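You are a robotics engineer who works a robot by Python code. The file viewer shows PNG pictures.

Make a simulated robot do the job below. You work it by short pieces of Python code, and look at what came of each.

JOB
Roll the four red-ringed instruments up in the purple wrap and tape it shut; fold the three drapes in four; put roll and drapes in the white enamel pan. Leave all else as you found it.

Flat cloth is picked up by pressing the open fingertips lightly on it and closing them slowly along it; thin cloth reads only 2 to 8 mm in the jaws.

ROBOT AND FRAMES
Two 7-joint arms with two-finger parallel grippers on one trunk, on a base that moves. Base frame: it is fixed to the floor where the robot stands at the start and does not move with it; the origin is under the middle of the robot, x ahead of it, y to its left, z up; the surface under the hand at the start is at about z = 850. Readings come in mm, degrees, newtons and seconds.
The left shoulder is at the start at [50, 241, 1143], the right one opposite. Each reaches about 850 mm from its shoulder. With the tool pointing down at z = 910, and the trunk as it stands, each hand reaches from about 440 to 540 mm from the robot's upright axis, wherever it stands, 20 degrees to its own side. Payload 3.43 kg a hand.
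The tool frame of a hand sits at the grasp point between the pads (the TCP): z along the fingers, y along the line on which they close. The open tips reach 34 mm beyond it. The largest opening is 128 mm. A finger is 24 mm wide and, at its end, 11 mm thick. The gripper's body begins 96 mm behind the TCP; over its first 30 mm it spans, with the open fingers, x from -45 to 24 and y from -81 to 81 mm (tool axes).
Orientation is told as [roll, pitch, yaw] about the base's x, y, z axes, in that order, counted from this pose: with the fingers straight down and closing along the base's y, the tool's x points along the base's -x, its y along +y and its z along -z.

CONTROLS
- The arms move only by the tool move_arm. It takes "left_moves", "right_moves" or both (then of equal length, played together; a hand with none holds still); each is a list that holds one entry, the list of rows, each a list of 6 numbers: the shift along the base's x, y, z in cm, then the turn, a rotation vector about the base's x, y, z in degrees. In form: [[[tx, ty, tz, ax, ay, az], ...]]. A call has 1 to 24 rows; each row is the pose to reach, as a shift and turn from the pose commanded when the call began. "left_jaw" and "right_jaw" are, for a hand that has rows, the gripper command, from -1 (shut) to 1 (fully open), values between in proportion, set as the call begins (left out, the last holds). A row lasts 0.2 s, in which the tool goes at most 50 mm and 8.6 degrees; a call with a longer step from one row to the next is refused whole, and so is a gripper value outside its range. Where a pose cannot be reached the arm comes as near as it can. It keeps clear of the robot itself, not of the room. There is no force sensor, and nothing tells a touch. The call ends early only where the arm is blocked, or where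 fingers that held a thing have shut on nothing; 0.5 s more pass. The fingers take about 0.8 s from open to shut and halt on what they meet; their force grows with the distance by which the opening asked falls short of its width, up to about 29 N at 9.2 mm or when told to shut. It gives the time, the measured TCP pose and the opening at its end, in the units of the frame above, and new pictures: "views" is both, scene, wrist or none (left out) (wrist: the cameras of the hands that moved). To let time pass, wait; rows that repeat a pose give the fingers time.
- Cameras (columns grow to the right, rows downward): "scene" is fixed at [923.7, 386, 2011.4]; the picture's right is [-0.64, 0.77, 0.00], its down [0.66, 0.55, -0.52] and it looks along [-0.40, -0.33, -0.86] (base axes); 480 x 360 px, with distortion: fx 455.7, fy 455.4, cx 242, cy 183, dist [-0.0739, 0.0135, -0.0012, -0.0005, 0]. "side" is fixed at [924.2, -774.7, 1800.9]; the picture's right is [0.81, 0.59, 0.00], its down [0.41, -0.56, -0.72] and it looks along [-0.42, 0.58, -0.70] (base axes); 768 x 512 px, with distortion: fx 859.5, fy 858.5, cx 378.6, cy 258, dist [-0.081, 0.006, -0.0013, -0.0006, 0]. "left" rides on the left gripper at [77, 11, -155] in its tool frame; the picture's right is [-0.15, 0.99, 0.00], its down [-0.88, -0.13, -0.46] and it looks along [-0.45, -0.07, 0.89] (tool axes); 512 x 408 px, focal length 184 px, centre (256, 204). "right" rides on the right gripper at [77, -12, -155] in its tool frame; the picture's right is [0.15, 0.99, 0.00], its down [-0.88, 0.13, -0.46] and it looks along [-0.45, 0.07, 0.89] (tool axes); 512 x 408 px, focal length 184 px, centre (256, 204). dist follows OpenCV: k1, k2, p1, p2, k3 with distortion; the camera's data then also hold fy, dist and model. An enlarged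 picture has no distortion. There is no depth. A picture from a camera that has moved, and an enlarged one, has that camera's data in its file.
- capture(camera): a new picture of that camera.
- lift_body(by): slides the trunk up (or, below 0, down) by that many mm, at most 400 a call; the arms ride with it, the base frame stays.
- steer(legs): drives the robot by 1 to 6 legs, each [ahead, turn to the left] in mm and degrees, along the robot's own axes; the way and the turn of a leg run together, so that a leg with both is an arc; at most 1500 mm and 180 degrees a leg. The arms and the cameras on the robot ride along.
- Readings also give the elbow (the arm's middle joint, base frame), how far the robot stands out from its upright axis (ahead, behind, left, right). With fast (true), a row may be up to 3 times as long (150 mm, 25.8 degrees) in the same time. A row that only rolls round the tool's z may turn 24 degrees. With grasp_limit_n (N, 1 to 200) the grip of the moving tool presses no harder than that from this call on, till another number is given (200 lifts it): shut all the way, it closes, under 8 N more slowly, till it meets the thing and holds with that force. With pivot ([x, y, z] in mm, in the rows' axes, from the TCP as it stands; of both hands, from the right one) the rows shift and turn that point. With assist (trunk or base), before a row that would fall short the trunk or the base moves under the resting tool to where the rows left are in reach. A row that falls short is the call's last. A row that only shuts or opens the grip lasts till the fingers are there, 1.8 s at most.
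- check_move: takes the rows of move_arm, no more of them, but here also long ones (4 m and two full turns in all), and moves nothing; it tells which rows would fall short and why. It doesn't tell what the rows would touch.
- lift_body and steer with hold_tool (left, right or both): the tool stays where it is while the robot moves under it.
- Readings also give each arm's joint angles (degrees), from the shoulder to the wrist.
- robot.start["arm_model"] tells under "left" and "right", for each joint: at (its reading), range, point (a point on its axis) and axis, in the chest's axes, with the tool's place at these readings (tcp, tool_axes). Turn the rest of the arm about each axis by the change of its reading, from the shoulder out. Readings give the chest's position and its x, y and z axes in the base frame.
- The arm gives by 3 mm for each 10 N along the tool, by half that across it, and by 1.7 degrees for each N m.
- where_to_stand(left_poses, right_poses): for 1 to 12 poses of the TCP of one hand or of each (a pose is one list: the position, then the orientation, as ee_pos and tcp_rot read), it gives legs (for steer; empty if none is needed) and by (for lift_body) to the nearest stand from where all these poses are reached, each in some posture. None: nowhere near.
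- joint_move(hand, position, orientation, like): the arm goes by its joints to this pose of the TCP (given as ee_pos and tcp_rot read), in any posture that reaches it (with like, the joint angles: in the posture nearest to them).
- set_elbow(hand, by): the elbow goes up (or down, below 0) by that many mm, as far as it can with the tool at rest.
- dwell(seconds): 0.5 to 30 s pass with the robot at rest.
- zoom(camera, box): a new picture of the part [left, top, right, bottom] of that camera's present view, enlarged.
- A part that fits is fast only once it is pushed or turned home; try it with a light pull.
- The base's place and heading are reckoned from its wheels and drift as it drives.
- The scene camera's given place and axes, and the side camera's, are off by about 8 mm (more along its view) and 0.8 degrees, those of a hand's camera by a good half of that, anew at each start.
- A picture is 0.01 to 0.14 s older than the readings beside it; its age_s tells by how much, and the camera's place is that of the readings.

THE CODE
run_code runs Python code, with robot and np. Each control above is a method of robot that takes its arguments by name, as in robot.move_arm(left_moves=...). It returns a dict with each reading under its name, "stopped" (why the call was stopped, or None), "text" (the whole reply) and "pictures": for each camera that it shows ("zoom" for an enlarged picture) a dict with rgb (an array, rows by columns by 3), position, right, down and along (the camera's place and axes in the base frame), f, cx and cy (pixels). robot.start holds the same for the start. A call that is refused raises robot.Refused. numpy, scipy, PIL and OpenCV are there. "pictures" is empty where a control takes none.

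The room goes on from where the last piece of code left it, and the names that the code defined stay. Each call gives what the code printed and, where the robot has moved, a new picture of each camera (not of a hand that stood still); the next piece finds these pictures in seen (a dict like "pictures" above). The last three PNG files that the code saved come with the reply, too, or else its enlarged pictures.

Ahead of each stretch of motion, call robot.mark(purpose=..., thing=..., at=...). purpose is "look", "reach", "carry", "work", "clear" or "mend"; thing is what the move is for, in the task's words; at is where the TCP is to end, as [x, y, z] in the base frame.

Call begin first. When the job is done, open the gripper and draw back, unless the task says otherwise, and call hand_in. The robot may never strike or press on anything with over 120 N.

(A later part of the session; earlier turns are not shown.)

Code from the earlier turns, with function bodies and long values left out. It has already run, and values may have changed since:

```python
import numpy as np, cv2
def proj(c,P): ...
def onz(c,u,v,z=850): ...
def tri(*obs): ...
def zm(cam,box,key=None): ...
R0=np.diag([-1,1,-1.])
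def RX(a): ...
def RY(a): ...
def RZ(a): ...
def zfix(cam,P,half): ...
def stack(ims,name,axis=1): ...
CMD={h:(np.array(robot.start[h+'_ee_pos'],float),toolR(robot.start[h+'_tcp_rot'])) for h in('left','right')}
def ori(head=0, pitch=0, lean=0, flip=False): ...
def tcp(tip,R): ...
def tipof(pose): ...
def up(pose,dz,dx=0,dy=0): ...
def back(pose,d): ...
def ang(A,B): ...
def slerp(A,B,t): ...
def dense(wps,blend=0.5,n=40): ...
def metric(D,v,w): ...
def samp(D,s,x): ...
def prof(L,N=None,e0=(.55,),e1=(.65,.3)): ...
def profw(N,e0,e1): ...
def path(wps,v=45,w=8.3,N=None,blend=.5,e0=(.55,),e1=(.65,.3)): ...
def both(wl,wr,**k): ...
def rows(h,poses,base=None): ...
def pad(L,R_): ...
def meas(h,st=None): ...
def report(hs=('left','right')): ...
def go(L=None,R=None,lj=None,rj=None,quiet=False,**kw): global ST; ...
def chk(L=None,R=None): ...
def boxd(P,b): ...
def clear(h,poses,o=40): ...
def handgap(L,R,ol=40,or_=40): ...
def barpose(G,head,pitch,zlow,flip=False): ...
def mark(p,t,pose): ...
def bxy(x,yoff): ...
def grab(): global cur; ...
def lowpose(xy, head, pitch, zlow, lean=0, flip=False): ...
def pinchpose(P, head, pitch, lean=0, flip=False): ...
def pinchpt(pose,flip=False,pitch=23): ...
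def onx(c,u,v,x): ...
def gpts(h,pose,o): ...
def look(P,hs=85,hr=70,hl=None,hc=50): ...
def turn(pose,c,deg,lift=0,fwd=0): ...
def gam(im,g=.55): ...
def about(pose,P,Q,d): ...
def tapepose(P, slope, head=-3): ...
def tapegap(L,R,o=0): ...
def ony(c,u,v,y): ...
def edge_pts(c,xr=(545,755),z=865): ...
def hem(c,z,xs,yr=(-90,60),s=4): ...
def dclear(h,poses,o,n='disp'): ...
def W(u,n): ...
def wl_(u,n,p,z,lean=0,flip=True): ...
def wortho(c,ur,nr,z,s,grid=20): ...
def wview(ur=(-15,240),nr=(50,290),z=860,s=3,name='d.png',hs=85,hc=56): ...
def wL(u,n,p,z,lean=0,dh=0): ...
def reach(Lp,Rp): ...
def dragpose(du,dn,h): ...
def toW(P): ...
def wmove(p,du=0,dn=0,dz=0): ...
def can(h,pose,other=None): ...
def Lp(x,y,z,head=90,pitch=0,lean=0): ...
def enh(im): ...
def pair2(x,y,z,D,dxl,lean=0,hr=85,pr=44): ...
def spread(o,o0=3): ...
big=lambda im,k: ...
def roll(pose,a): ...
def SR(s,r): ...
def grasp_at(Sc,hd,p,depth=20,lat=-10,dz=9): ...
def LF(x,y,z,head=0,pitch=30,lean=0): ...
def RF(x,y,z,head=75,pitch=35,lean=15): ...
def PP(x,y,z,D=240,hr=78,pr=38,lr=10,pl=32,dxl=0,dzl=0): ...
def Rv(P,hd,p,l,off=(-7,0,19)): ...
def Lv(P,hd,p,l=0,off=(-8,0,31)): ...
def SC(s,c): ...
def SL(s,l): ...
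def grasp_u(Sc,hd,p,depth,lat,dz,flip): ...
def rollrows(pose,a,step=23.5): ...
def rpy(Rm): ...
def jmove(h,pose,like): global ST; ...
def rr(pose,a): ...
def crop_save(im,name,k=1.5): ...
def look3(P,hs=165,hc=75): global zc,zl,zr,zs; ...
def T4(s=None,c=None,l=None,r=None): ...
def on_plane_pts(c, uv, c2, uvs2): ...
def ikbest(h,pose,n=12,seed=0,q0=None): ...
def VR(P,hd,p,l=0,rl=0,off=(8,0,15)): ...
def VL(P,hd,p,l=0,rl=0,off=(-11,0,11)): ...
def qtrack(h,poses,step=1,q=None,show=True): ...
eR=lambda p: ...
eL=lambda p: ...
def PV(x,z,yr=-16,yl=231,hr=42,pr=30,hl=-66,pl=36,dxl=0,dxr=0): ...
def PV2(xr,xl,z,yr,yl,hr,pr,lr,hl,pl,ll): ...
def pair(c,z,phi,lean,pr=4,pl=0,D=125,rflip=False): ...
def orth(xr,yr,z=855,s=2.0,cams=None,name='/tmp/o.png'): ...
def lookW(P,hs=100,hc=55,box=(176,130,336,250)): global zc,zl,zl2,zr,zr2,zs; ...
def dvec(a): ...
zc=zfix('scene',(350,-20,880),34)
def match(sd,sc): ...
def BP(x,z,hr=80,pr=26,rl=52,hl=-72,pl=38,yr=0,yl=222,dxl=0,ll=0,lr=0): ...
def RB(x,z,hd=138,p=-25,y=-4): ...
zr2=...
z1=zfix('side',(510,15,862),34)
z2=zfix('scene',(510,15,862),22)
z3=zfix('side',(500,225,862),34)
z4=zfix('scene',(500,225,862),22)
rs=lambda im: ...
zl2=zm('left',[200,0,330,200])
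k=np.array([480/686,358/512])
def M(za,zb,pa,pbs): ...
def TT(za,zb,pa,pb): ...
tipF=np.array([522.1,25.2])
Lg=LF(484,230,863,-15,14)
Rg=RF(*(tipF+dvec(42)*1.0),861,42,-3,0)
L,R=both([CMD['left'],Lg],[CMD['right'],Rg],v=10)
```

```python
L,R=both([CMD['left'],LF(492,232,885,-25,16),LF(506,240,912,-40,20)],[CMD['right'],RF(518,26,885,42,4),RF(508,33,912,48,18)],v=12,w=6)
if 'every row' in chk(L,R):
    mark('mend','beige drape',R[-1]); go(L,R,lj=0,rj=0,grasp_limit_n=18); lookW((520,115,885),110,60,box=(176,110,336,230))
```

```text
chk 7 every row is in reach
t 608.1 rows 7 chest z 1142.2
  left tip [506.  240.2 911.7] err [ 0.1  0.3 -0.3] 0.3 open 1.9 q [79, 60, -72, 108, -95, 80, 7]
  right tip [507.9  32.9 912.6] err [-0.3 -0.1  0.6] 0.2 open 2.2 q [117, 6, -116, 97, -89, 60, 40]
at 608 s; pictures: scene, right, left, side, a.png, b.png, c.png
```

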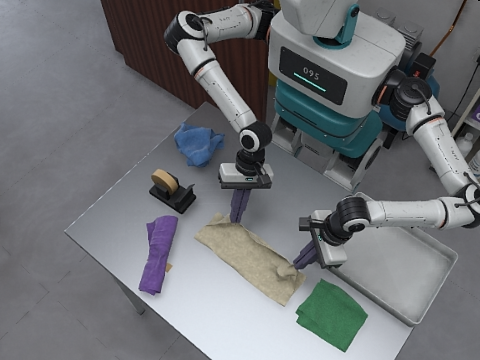

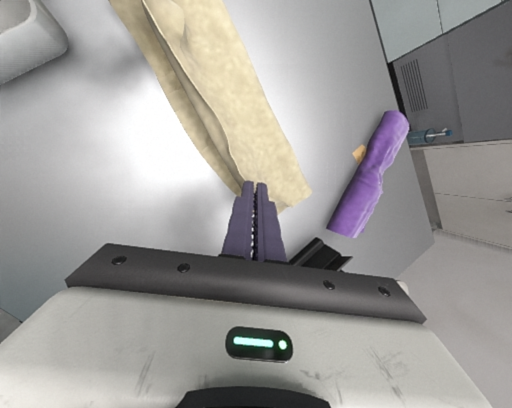

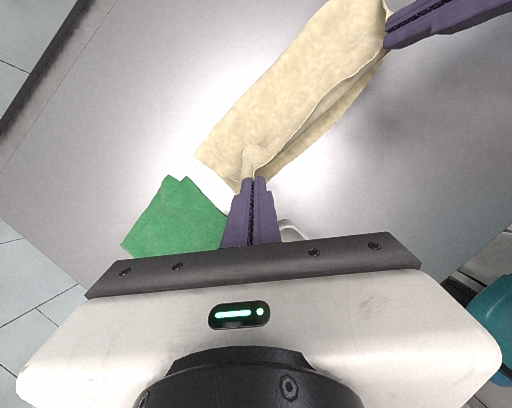

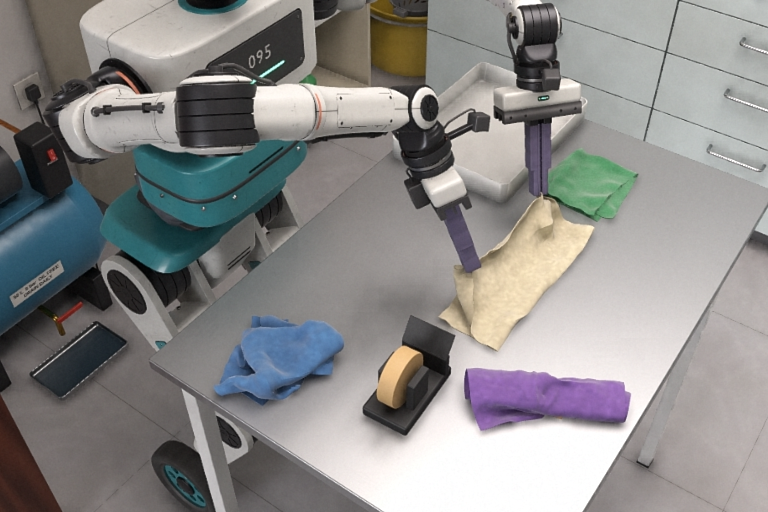

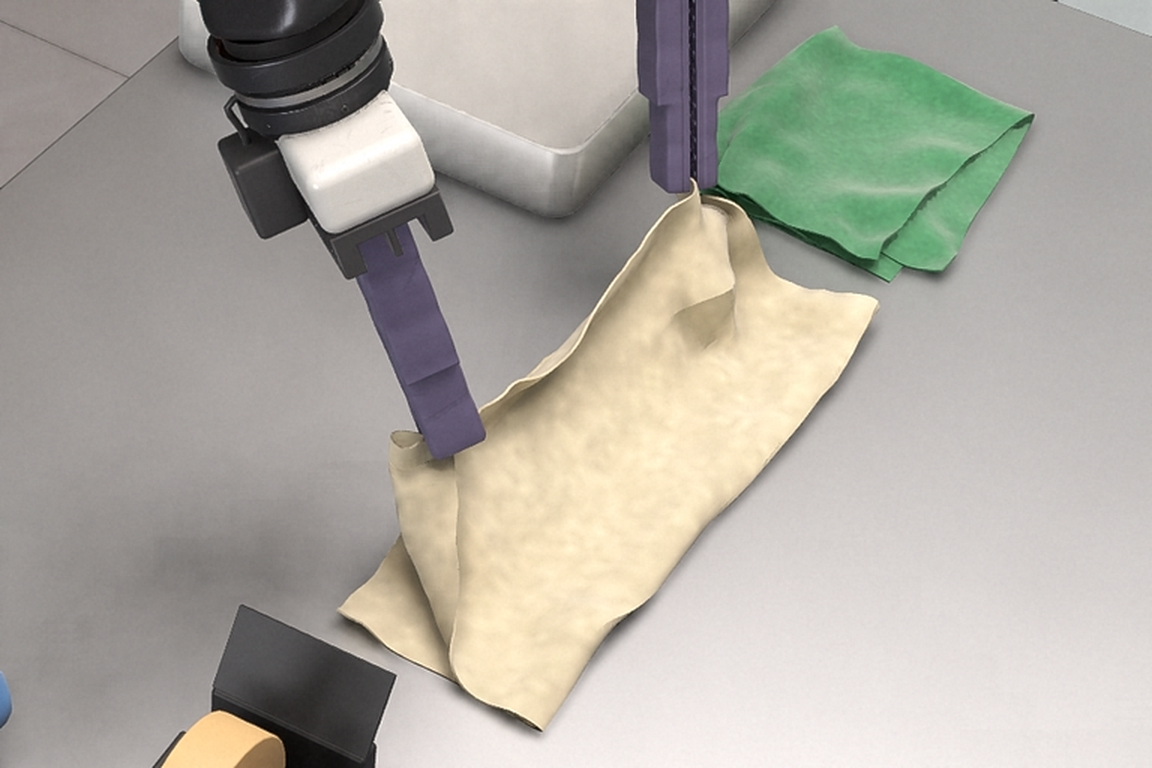

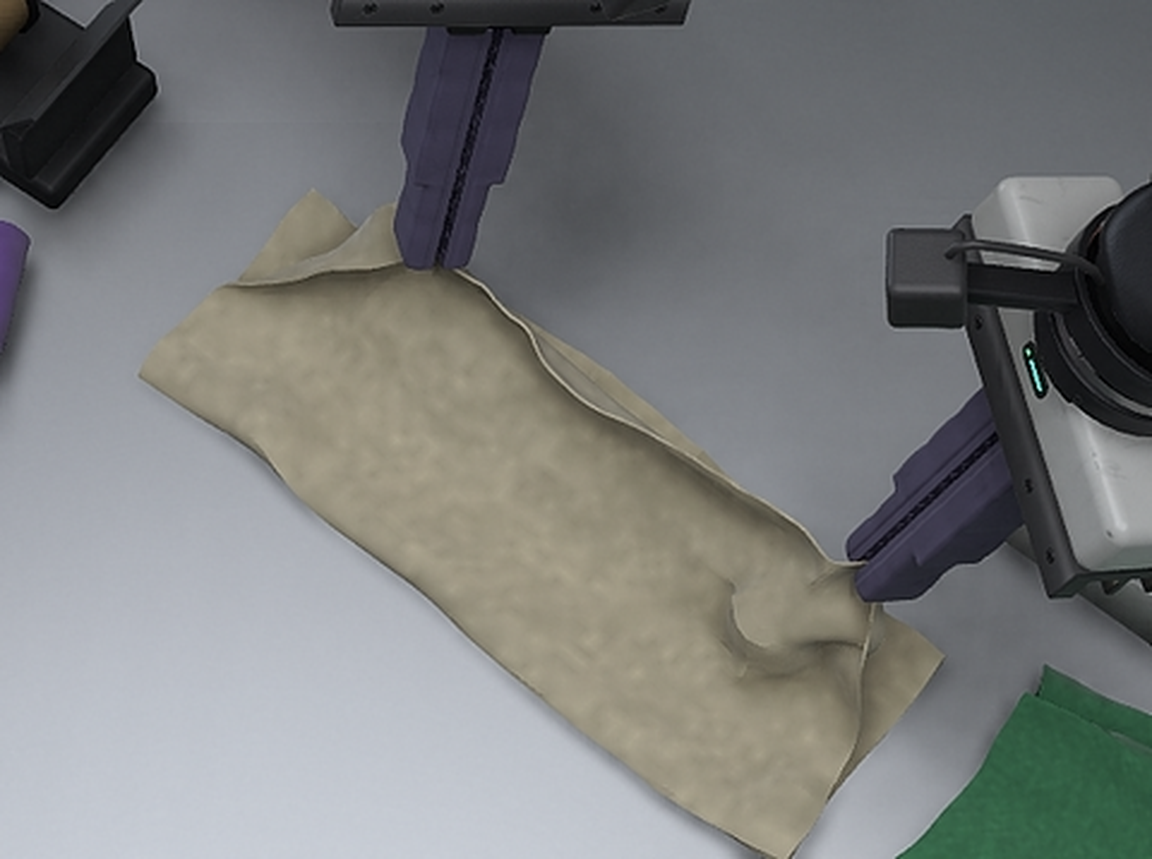

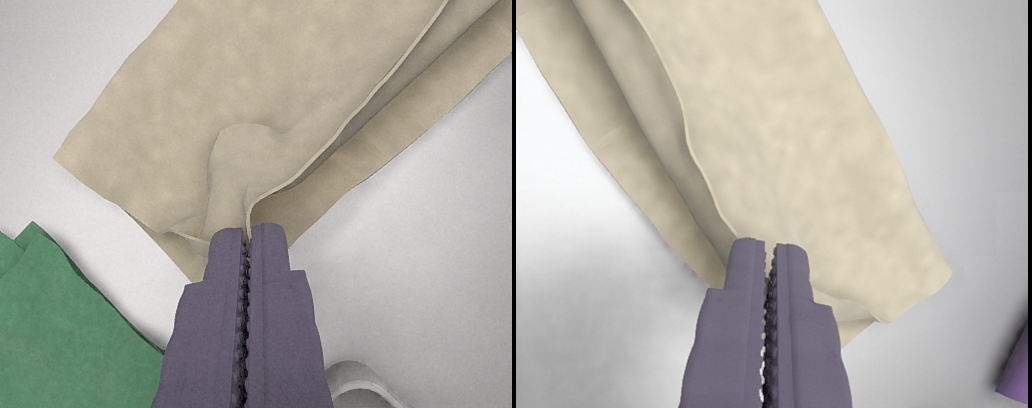

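```python
R=path([CMD['right'],RF(504,-6,908,68,22)],v=6,w=4)
mark('mend','beige drape',R[-1]); go(None,R,rj=0,grasp_limit_n=2); lookW((520,115,885),110,60,box=(176,110,336,230))
```

```text
t 610.7 rows 10 chest z 1142.2
  right tip [503.9  -4.4 908.6] err [-0.1  1.4  0.5] 0.5 open 3.0 q [115, 22, -117, 108, -94, 49, 17]
at 611 s; pictures: scene, right, side, a.png, b.png, c.png
```

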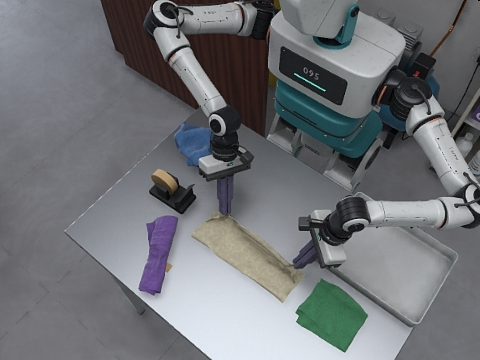

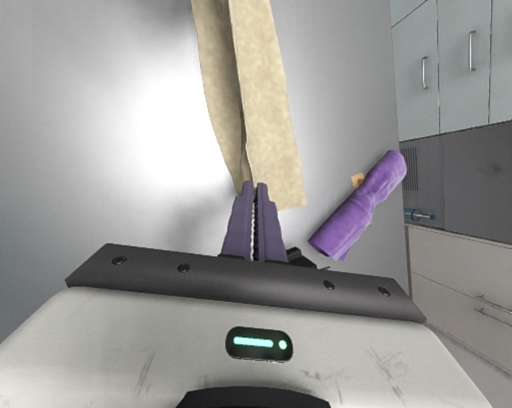

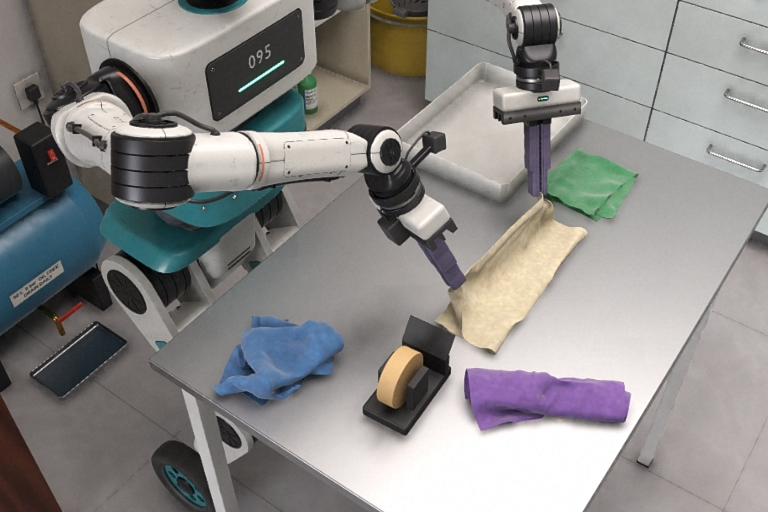

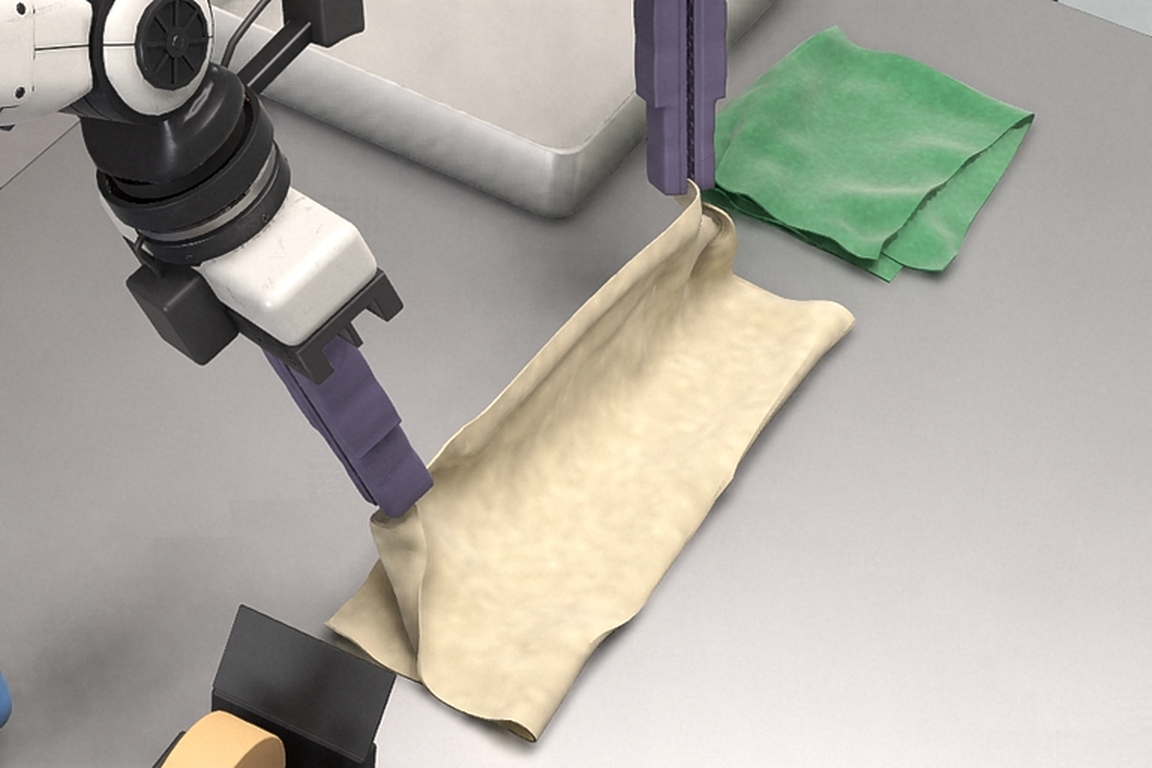

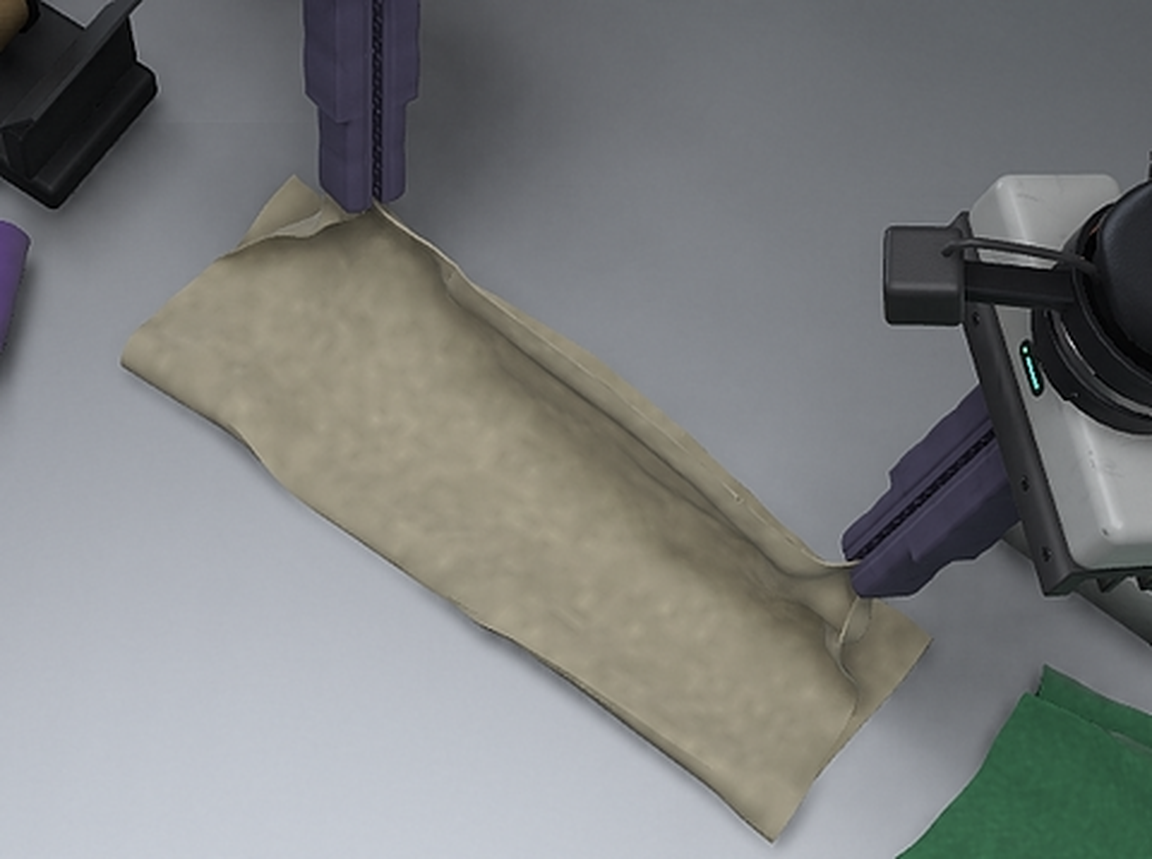

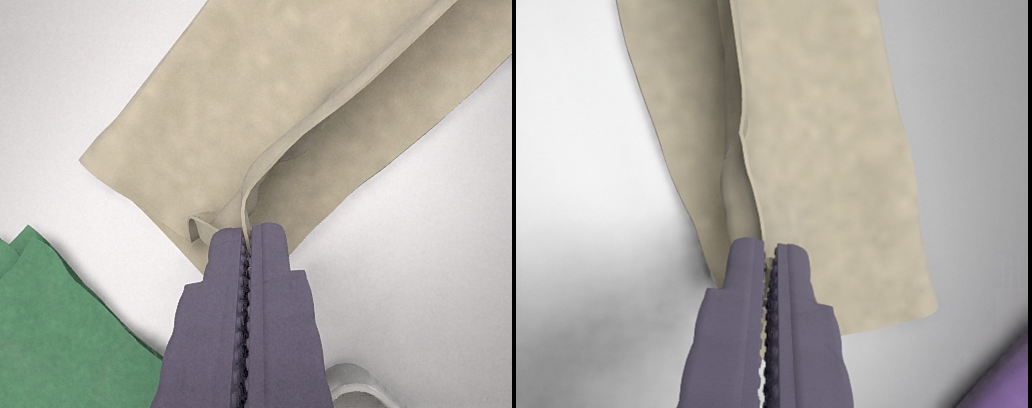

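```python
print(onz(zc,295/2.4,176/2.4,854),onz(zc,932/2.4,640/2.4,853),onz(zc,640/2.4,395/2.4,853))
L,R=both([CMD['left'],LF(497,236,892,-50,20,-8),LF(488,231,868,-58,20,-18)],[CMD['right'],RF(495,-6,890,70,20,10),RF(486,-10,868,72,18,22)],v=10,w=6)
clear('left',L,18); clear('right',R,18)
if 'every row' in chk(L,R):
    mark('mend','beige drape',R[-1]); go(L,R); lookW((520,115,865),110,60,box=(176,110,336,230))
```

```text
[493.79517864 -49.86725995 854.        ] [493.98915468 261.18330626 853.        ] [482.96354162 116.41509701 853.        ]
left clear {'fing-table': (7.6, 6), 'fing-pan': (2.7, 6)}
right clear {'fing-table': (6.8, 6)}
chk 7 every row is in reach
t 612.6 rows 7 chest z 1143.3
  left tip [487.6 230.9 868. ] err [-0.5 -0.  -0.1] 0.3 open 1.9 q [73, 64, -77, 124, -116, 72, 0]
  right tip [486.5  -9.5 868. ] err [ 0.4  0.5 -0.1] 0.2 open 3.0 q [114, 17, -123, 113, -109, 50, 30]
at 613 s; pictures: scene, right, left, side, a.png, b.png, c.png
```

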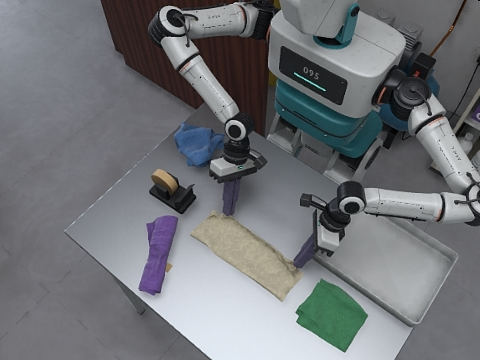

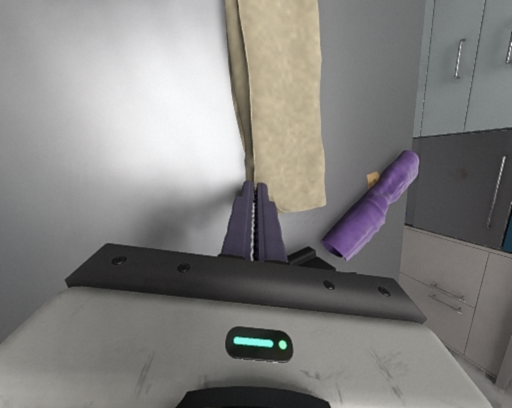

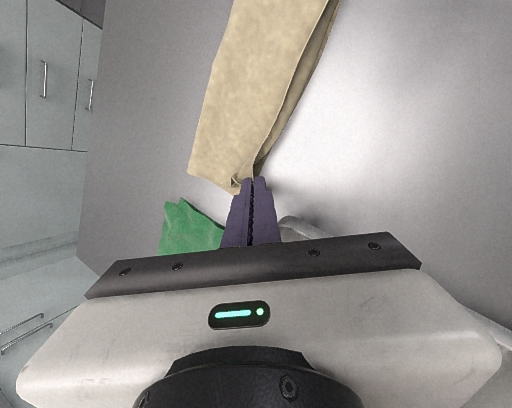

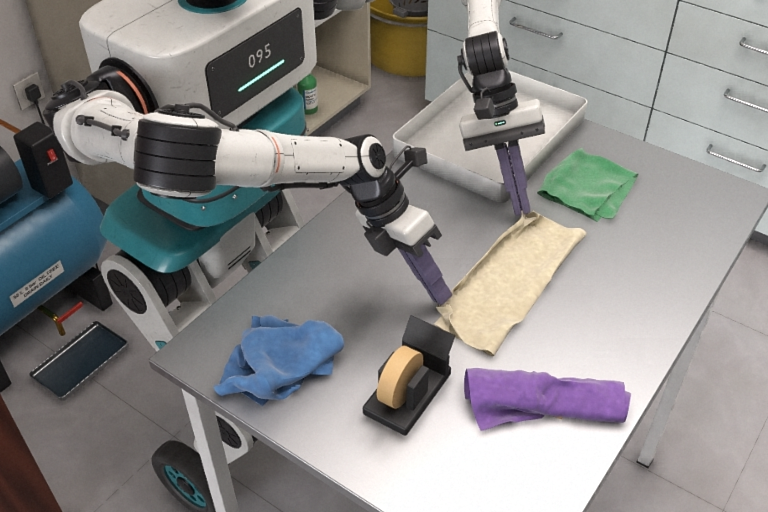

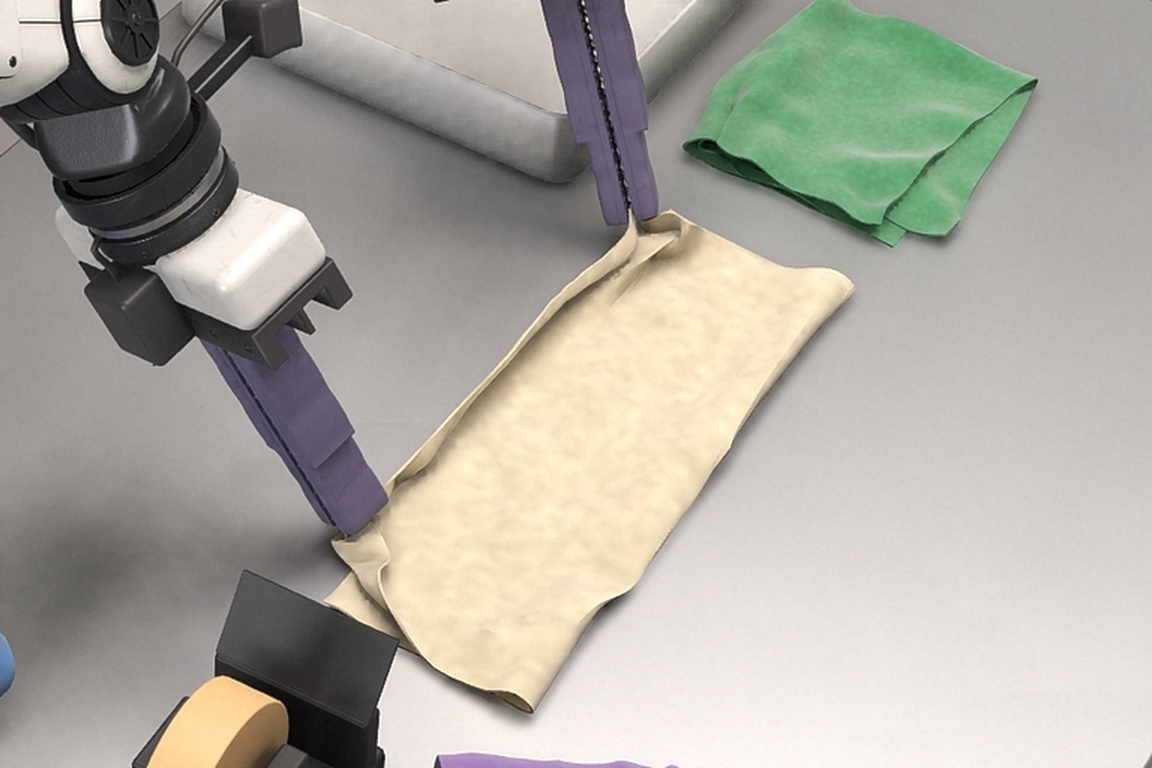

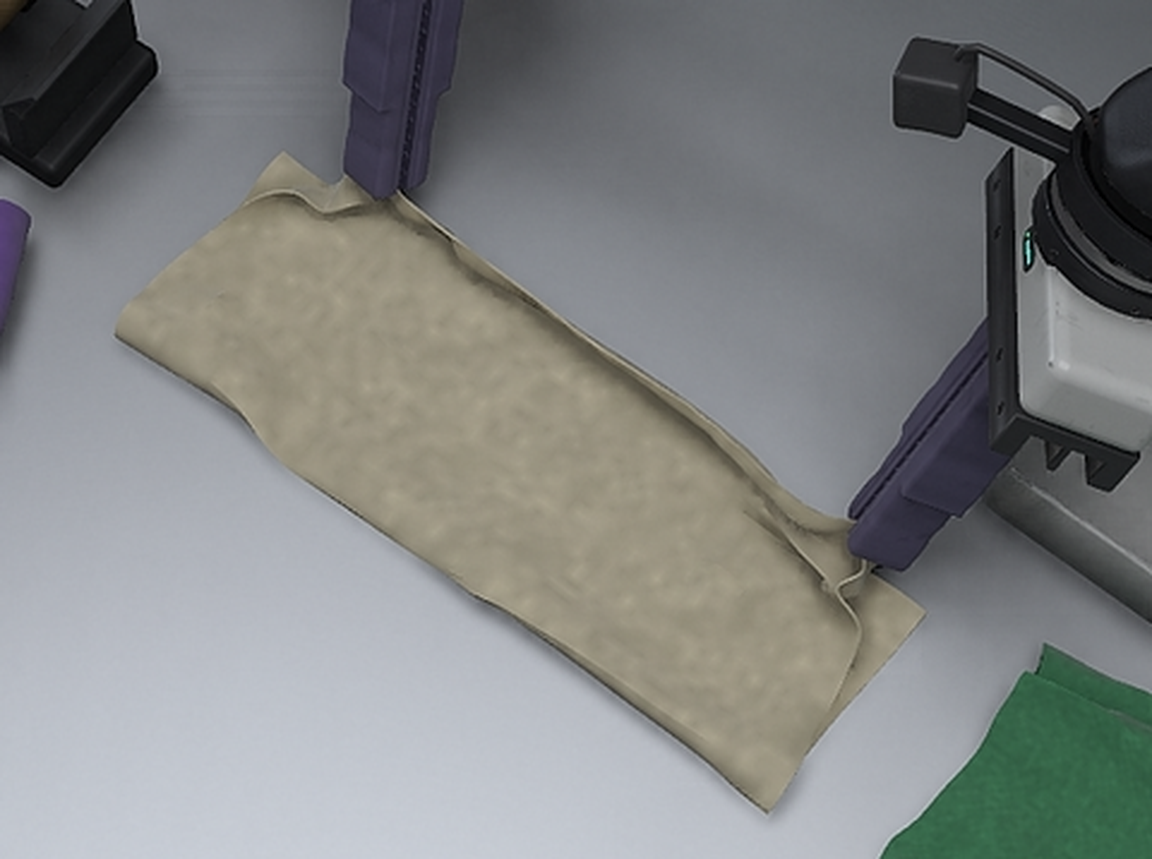

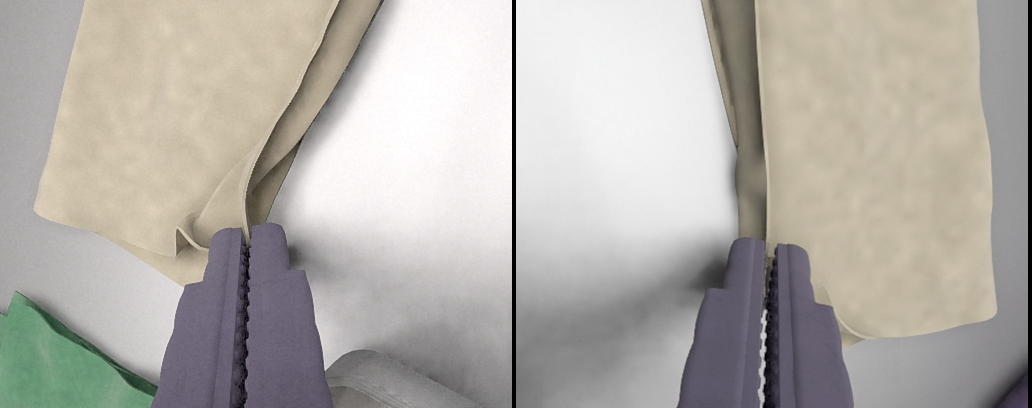

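```python
L=[CMD['left'],LF(487,226,867,-62,15,-13),LF(480,216,863,-68,9,-7),LF(470,207,860,-74,4,-3),LF(461,202,860,-76,2,0),LF(458,200,872,-76,2,0),LF(460,200,900,-70,4,0)]
R=[CMD['right'],RF(484,-10,866,74,15,17),RF(477,-11,863,76,11,11),RF(467,-12,860,78,8,6),RF(458,-13,860,78,6,3),RF(455,-13,872,78,6,2),RF(457,-10,900,72,6,0)]
clear('left',L,16); clear('right',R,16); handgap(L,R,16,16); t=chk(L,R)
```

```text
left clear {'fing-table': (7.9, 3), 'fing-pan': (2.4, 0)}
right clear {'fing-table': (6.1, 3)}
handgap (np.float64(31.4), 5, 'cam', 'cam')
chk 7 every row is in reach
at 613 s; pictures: scene, side
```

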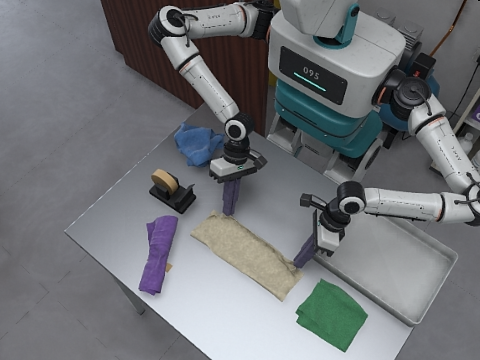

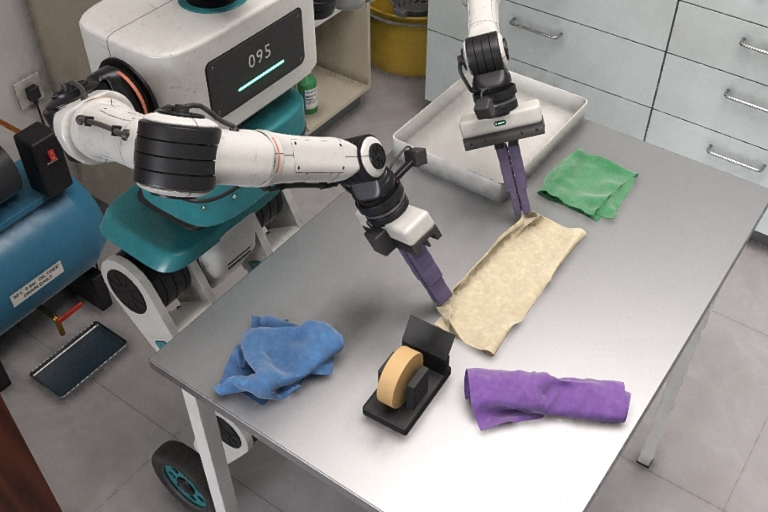

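```python
L=[CMD['left'],LF(487,229,867,-62,15,-13),LF(481,226,863,-68,9,-7),LF(472,223,860,-74,4,-2),LF(465,221,860,-78,2,1),LF(464,219,872,-78,2,1),LF(466,216,900,-70,4,0)]
clear('left',L,16)
mark('mend','beige drape',R[-1]); go(L,R,lj=16,rj=16,grasp_limit_n=15); lookW((540,110,860),110,60); orth((440,630),(-70,290),z=856,s=2.1)
```

```text
left clear {'fing-table': (7.9, 0), 'fing-pan': (2.4, 0)}
Traceback (most recent call last):
  File "code307", line 3, in <module>
    mark('mend','beige drape',R[-1]); go(L,R,lj=16,rj=16,grasp_limit_n=15); lookW((540,110,860),110,60); orth((440,630),(-70,290),z=856,s=2.1)
                                      ~~^^^^^^^^^^^^^^^^^^^^^^^^^^^^^^^^^^
  File "code10", line 73, in go
    ST=robot.move_arm(**args)
Refused: row 3 steps farther than a row can; nothing moved
at 613 s; pictures: scene, side
```

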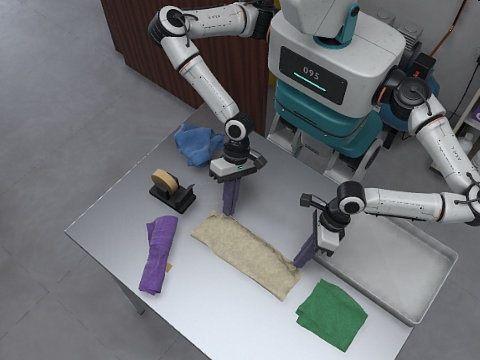

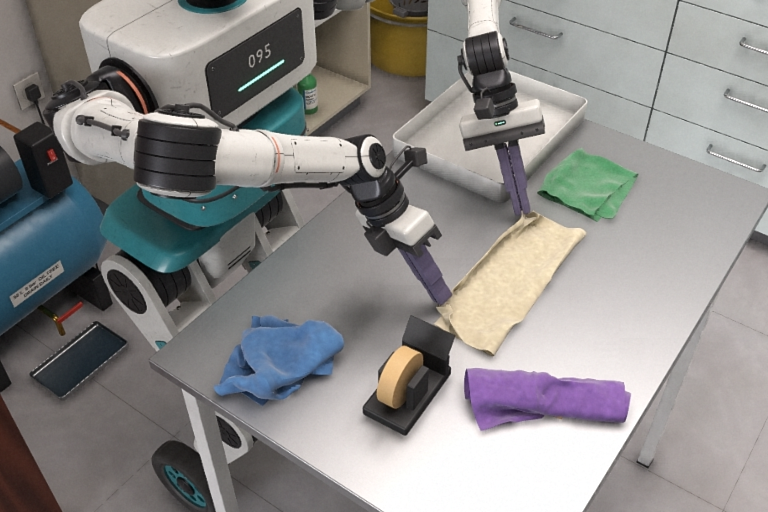

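```python
L=[CMD['left'],LF(487,229,867,-61,16,-14),LF(484,227,865,-64,12,-10),LF(478,225,862,-67,8,-5),LF(471,223,860,-70,5,-1),LF(465,221,860,-72,2,1),LF(464,219,872,-72,2,1),LF(466,216,900,-68,4,0)]
R=[CMD['right'],RF(485,-10,867,73,16,18),RF(481,-11,865,75,13,14),RF(474,-11,862,76,10,10),RF(466,-12,860,78,8,6),RF(458,-13,860,78,6,3),RF(455,-13,872,78,6,2),RF(457,-10,900,72,6,0)]
clear('left',L,16); print(max(ang(a[1],b[1]) for P_ in (L,R) for a,b in zip(P_[:-1],P_[1:])))
mark('mend','beige drape',R[-1]); go(L,R,lj=16,rj=16,grasp_limit_n=15); lookW((540,110,860),110,60); orth((440,630),(-70,290),z=856,s=2.1)
```

```text
left clear {'fing-table': (7.9, 0), 'fing-pan': (2.4, 0)}
6.844480771705985
t 615.1 rows 8 chest z 1143.2
  left tip [466.1 216.2 900. ] err [-0.   0.2 -0. ] 0.2 open 15.9 q [83, 49, -76, 103, -92, 96, -14]
  right tip [457.  -10.  900.3] err [-0.  -0.1  0.3] 0.2 open 15.9 q [112, 15, -113, 93, -69, 67, -1]
at 615 s; pictures: scene, right, left, side, b.png, c.png, o.png
```

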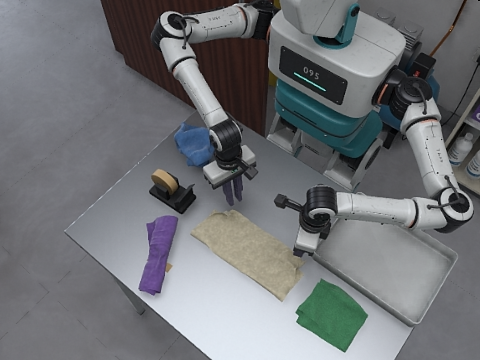

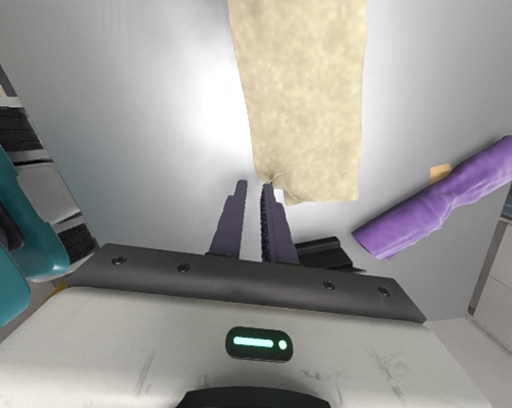

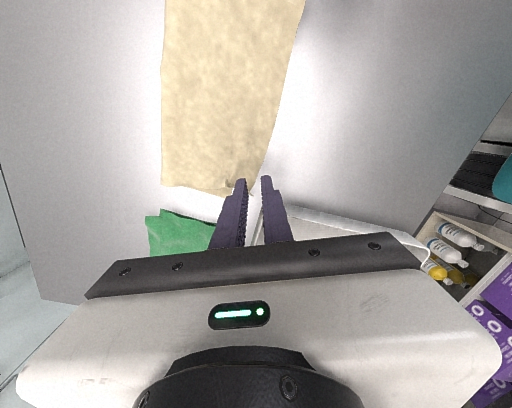

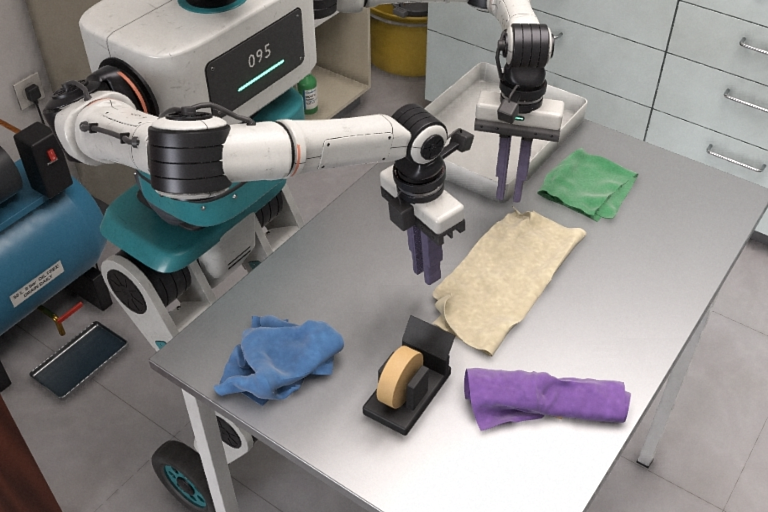

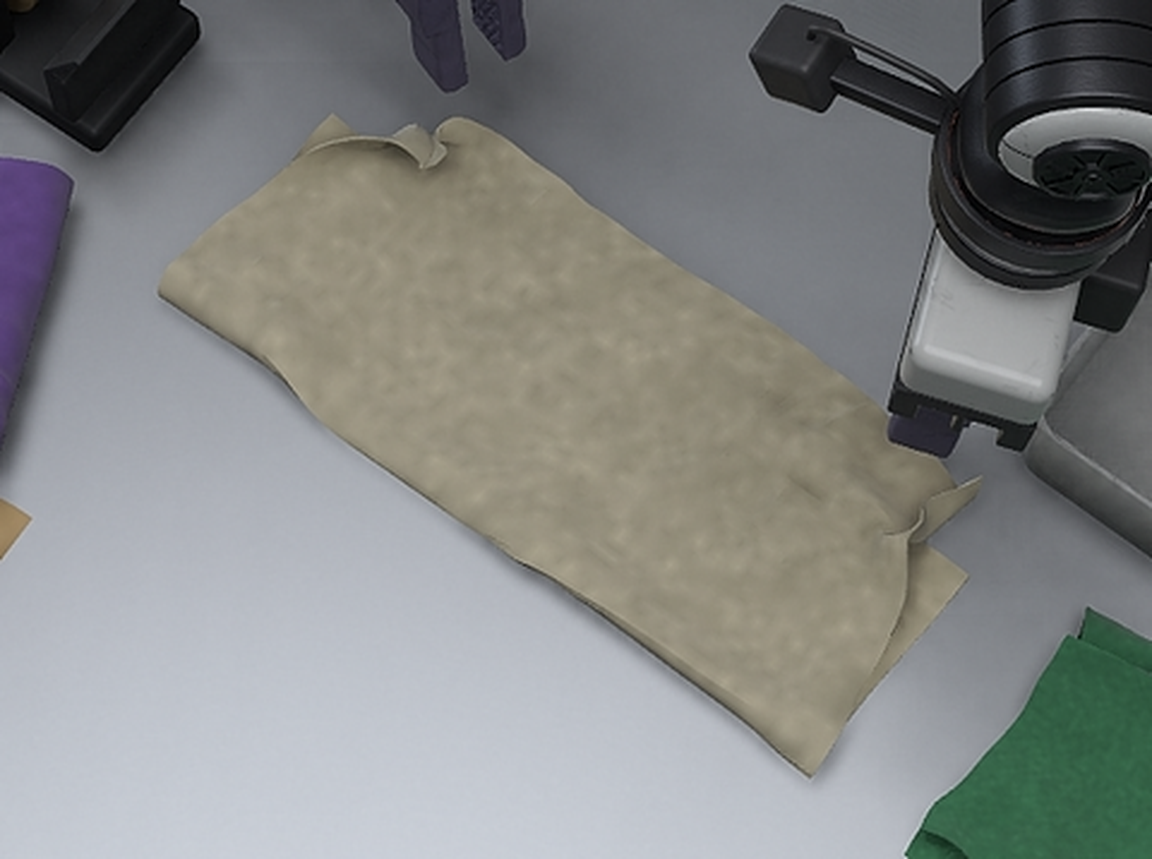

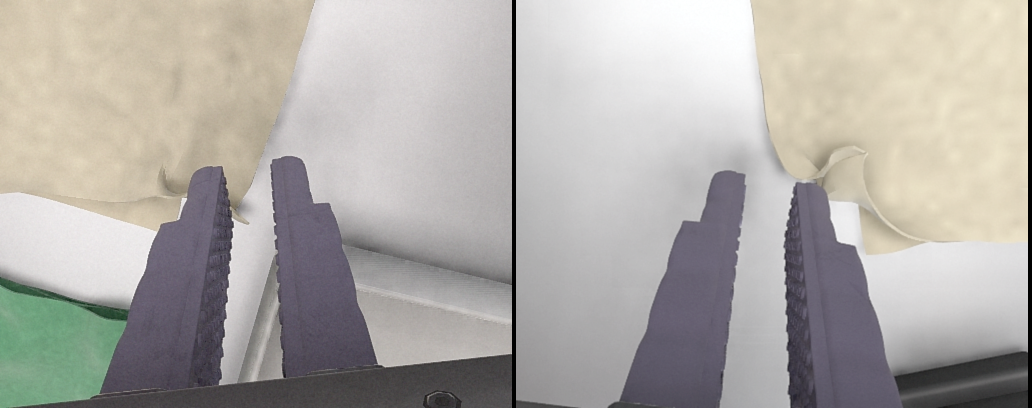

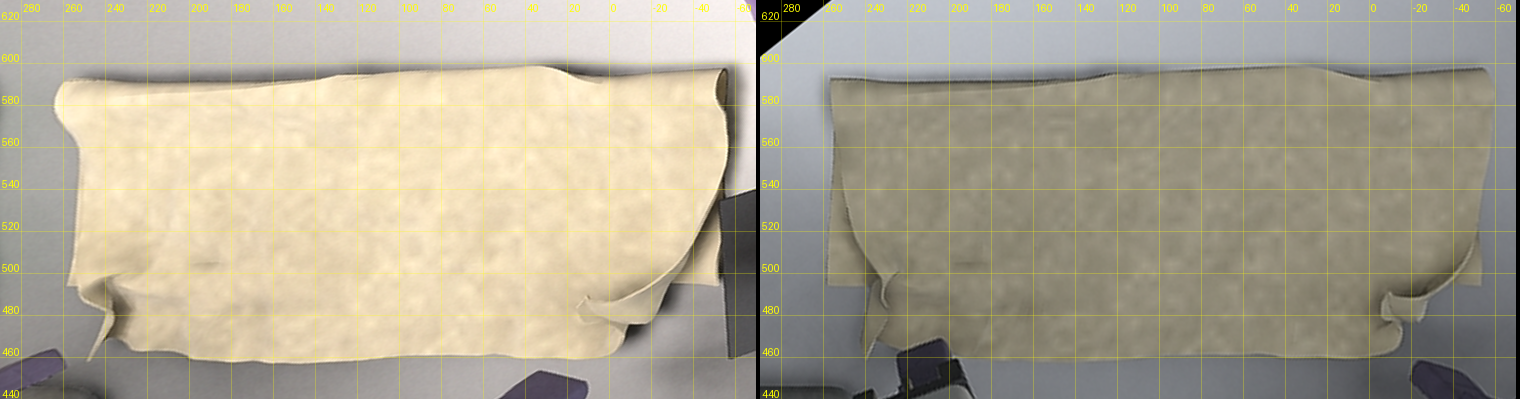

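```python
z1=zfix('side',(485,-10,862),32); z2=zfix('scene',(485,-10,862),20)
stack([z1['rgb'],rs(z2['rgb'])],'/tmp/a.png')
zr2=zm('right',[245,150,325,220]); crop_save(zr2['rgb'],'/tmp/b.png',1.6)
```

```text
at 615 s; pictures: a.png, b.png
```

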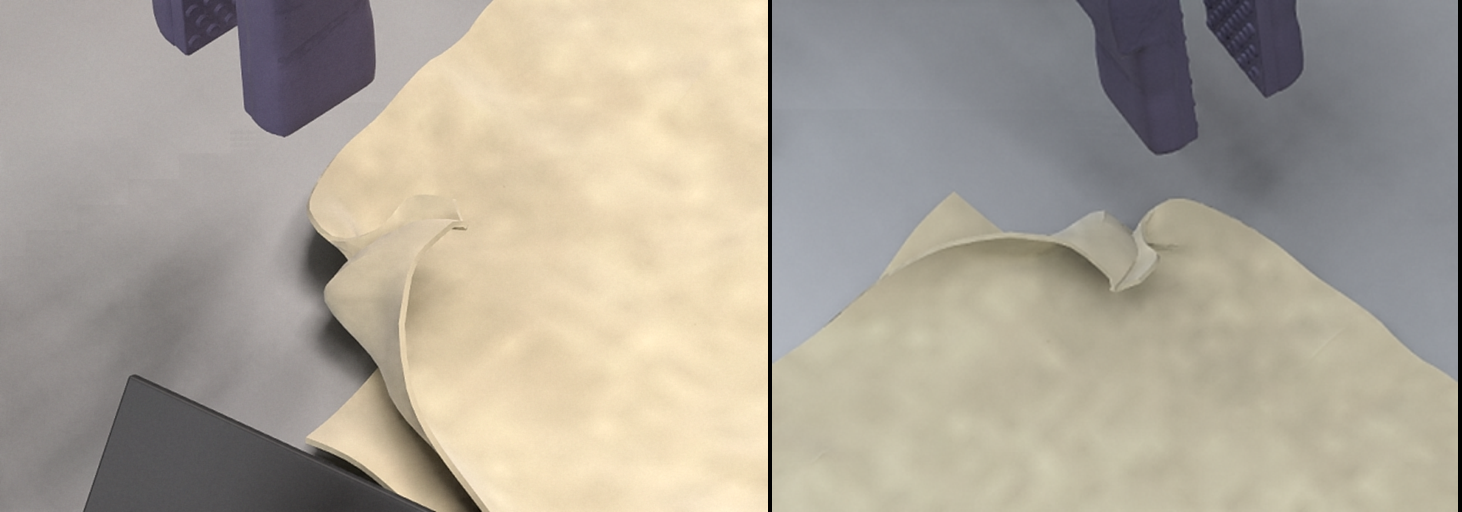

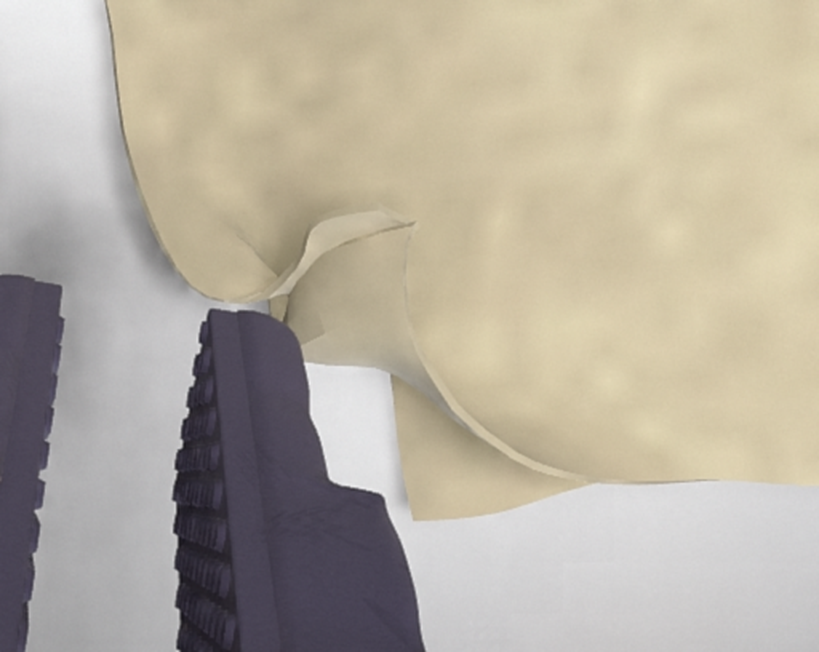

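```python
print(tri((z1,466,228),(z2,(1113-772)*k[0],290*k[1])))
W0=Lp(502,34,858,-15,4); W1=Lp(486,-8,856.5,-15,4); W2=Lp(468,-52,854.5,-15,4)
Ra=path([CMD['right'],RF(485,25,905,130,3),up(W0,22),W0],e1=(.7,.5))
Rb=path([W0,W1,W2,up(W2,14,-2,-6),up(W2,45,4,10)],v=13,e0=(),blend=.3)
R=Ra+Rb
L=path([CMD['left'],LF(540,225,915,-35,0),tcp((590,200,905),RZ(0)@RY(5)@R0@RZ(180))],N=len(Ra))
handgap(L,R,66,16); clear('right',R,16); print(len(Ra),len(Rb)); qtrack('right',R,5)
if 'every row' in chk(L,R):
    mark('mend','beige drape',W2); go(L,R,lj=66); lookW((540,110,860),110,60); orth((440,630),(-70,290),z=856,s=2.1)
```

```text
(array([496.9,  -3.4, 872.4]), array([0.3, 0.3]))
handgap (np.float64(40.6), 12, 'body', 'body')
right clear {'fing-table': (3.9, 20)}
14 12
   [112, 15, -113, 93, -70, 67, -5] 0.0 0.0 [335.0, -303.0, 1249.0]
   [110, 15, -110, 94, -77, 64, -39] 0.0 0.0 [339.0, -303.0, 1238.0]
   [105, 7, -108, 81, -76, 72, -81] 0.0 0.0 [351.0, -258.0, 1217.0]
   [102, 5, -110, 79, -78, 74, -94] 0.0 0.0 [355.0, -250.0, 1203.0]
   [105, 17, -112, 94, -80, 72, -92] 0.0 0.0 [344.0, -312.0, 1214.0]
   [109, 16, -109, 92, -76, 76, -93] 0.0 0.0 [339.0, -307.0, 1234.0]
   [109, 16, -109, 92, -76, 76, -93] 0.0 0.0 [339.0, -307.0, 1234.0]
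chk 26 every row is in reach
t 621.1 rows 26 chest z 1141.6
  left tip [590.1 199.7 904.7] err [ 0.  -0.4 -0.3] 0.2 open 66.2 q [89, 21, -81, 52, -94, 101, 31]
  right tip [471.9 -42.2 899.5] err [-0.  -0.2 -0. ] 0.1 open 15.9 q [109, 16, -110, 92, -76, 76, -94]
at 621 s; pictures: scene, right, left, side, b.png, c.png, o.png
```

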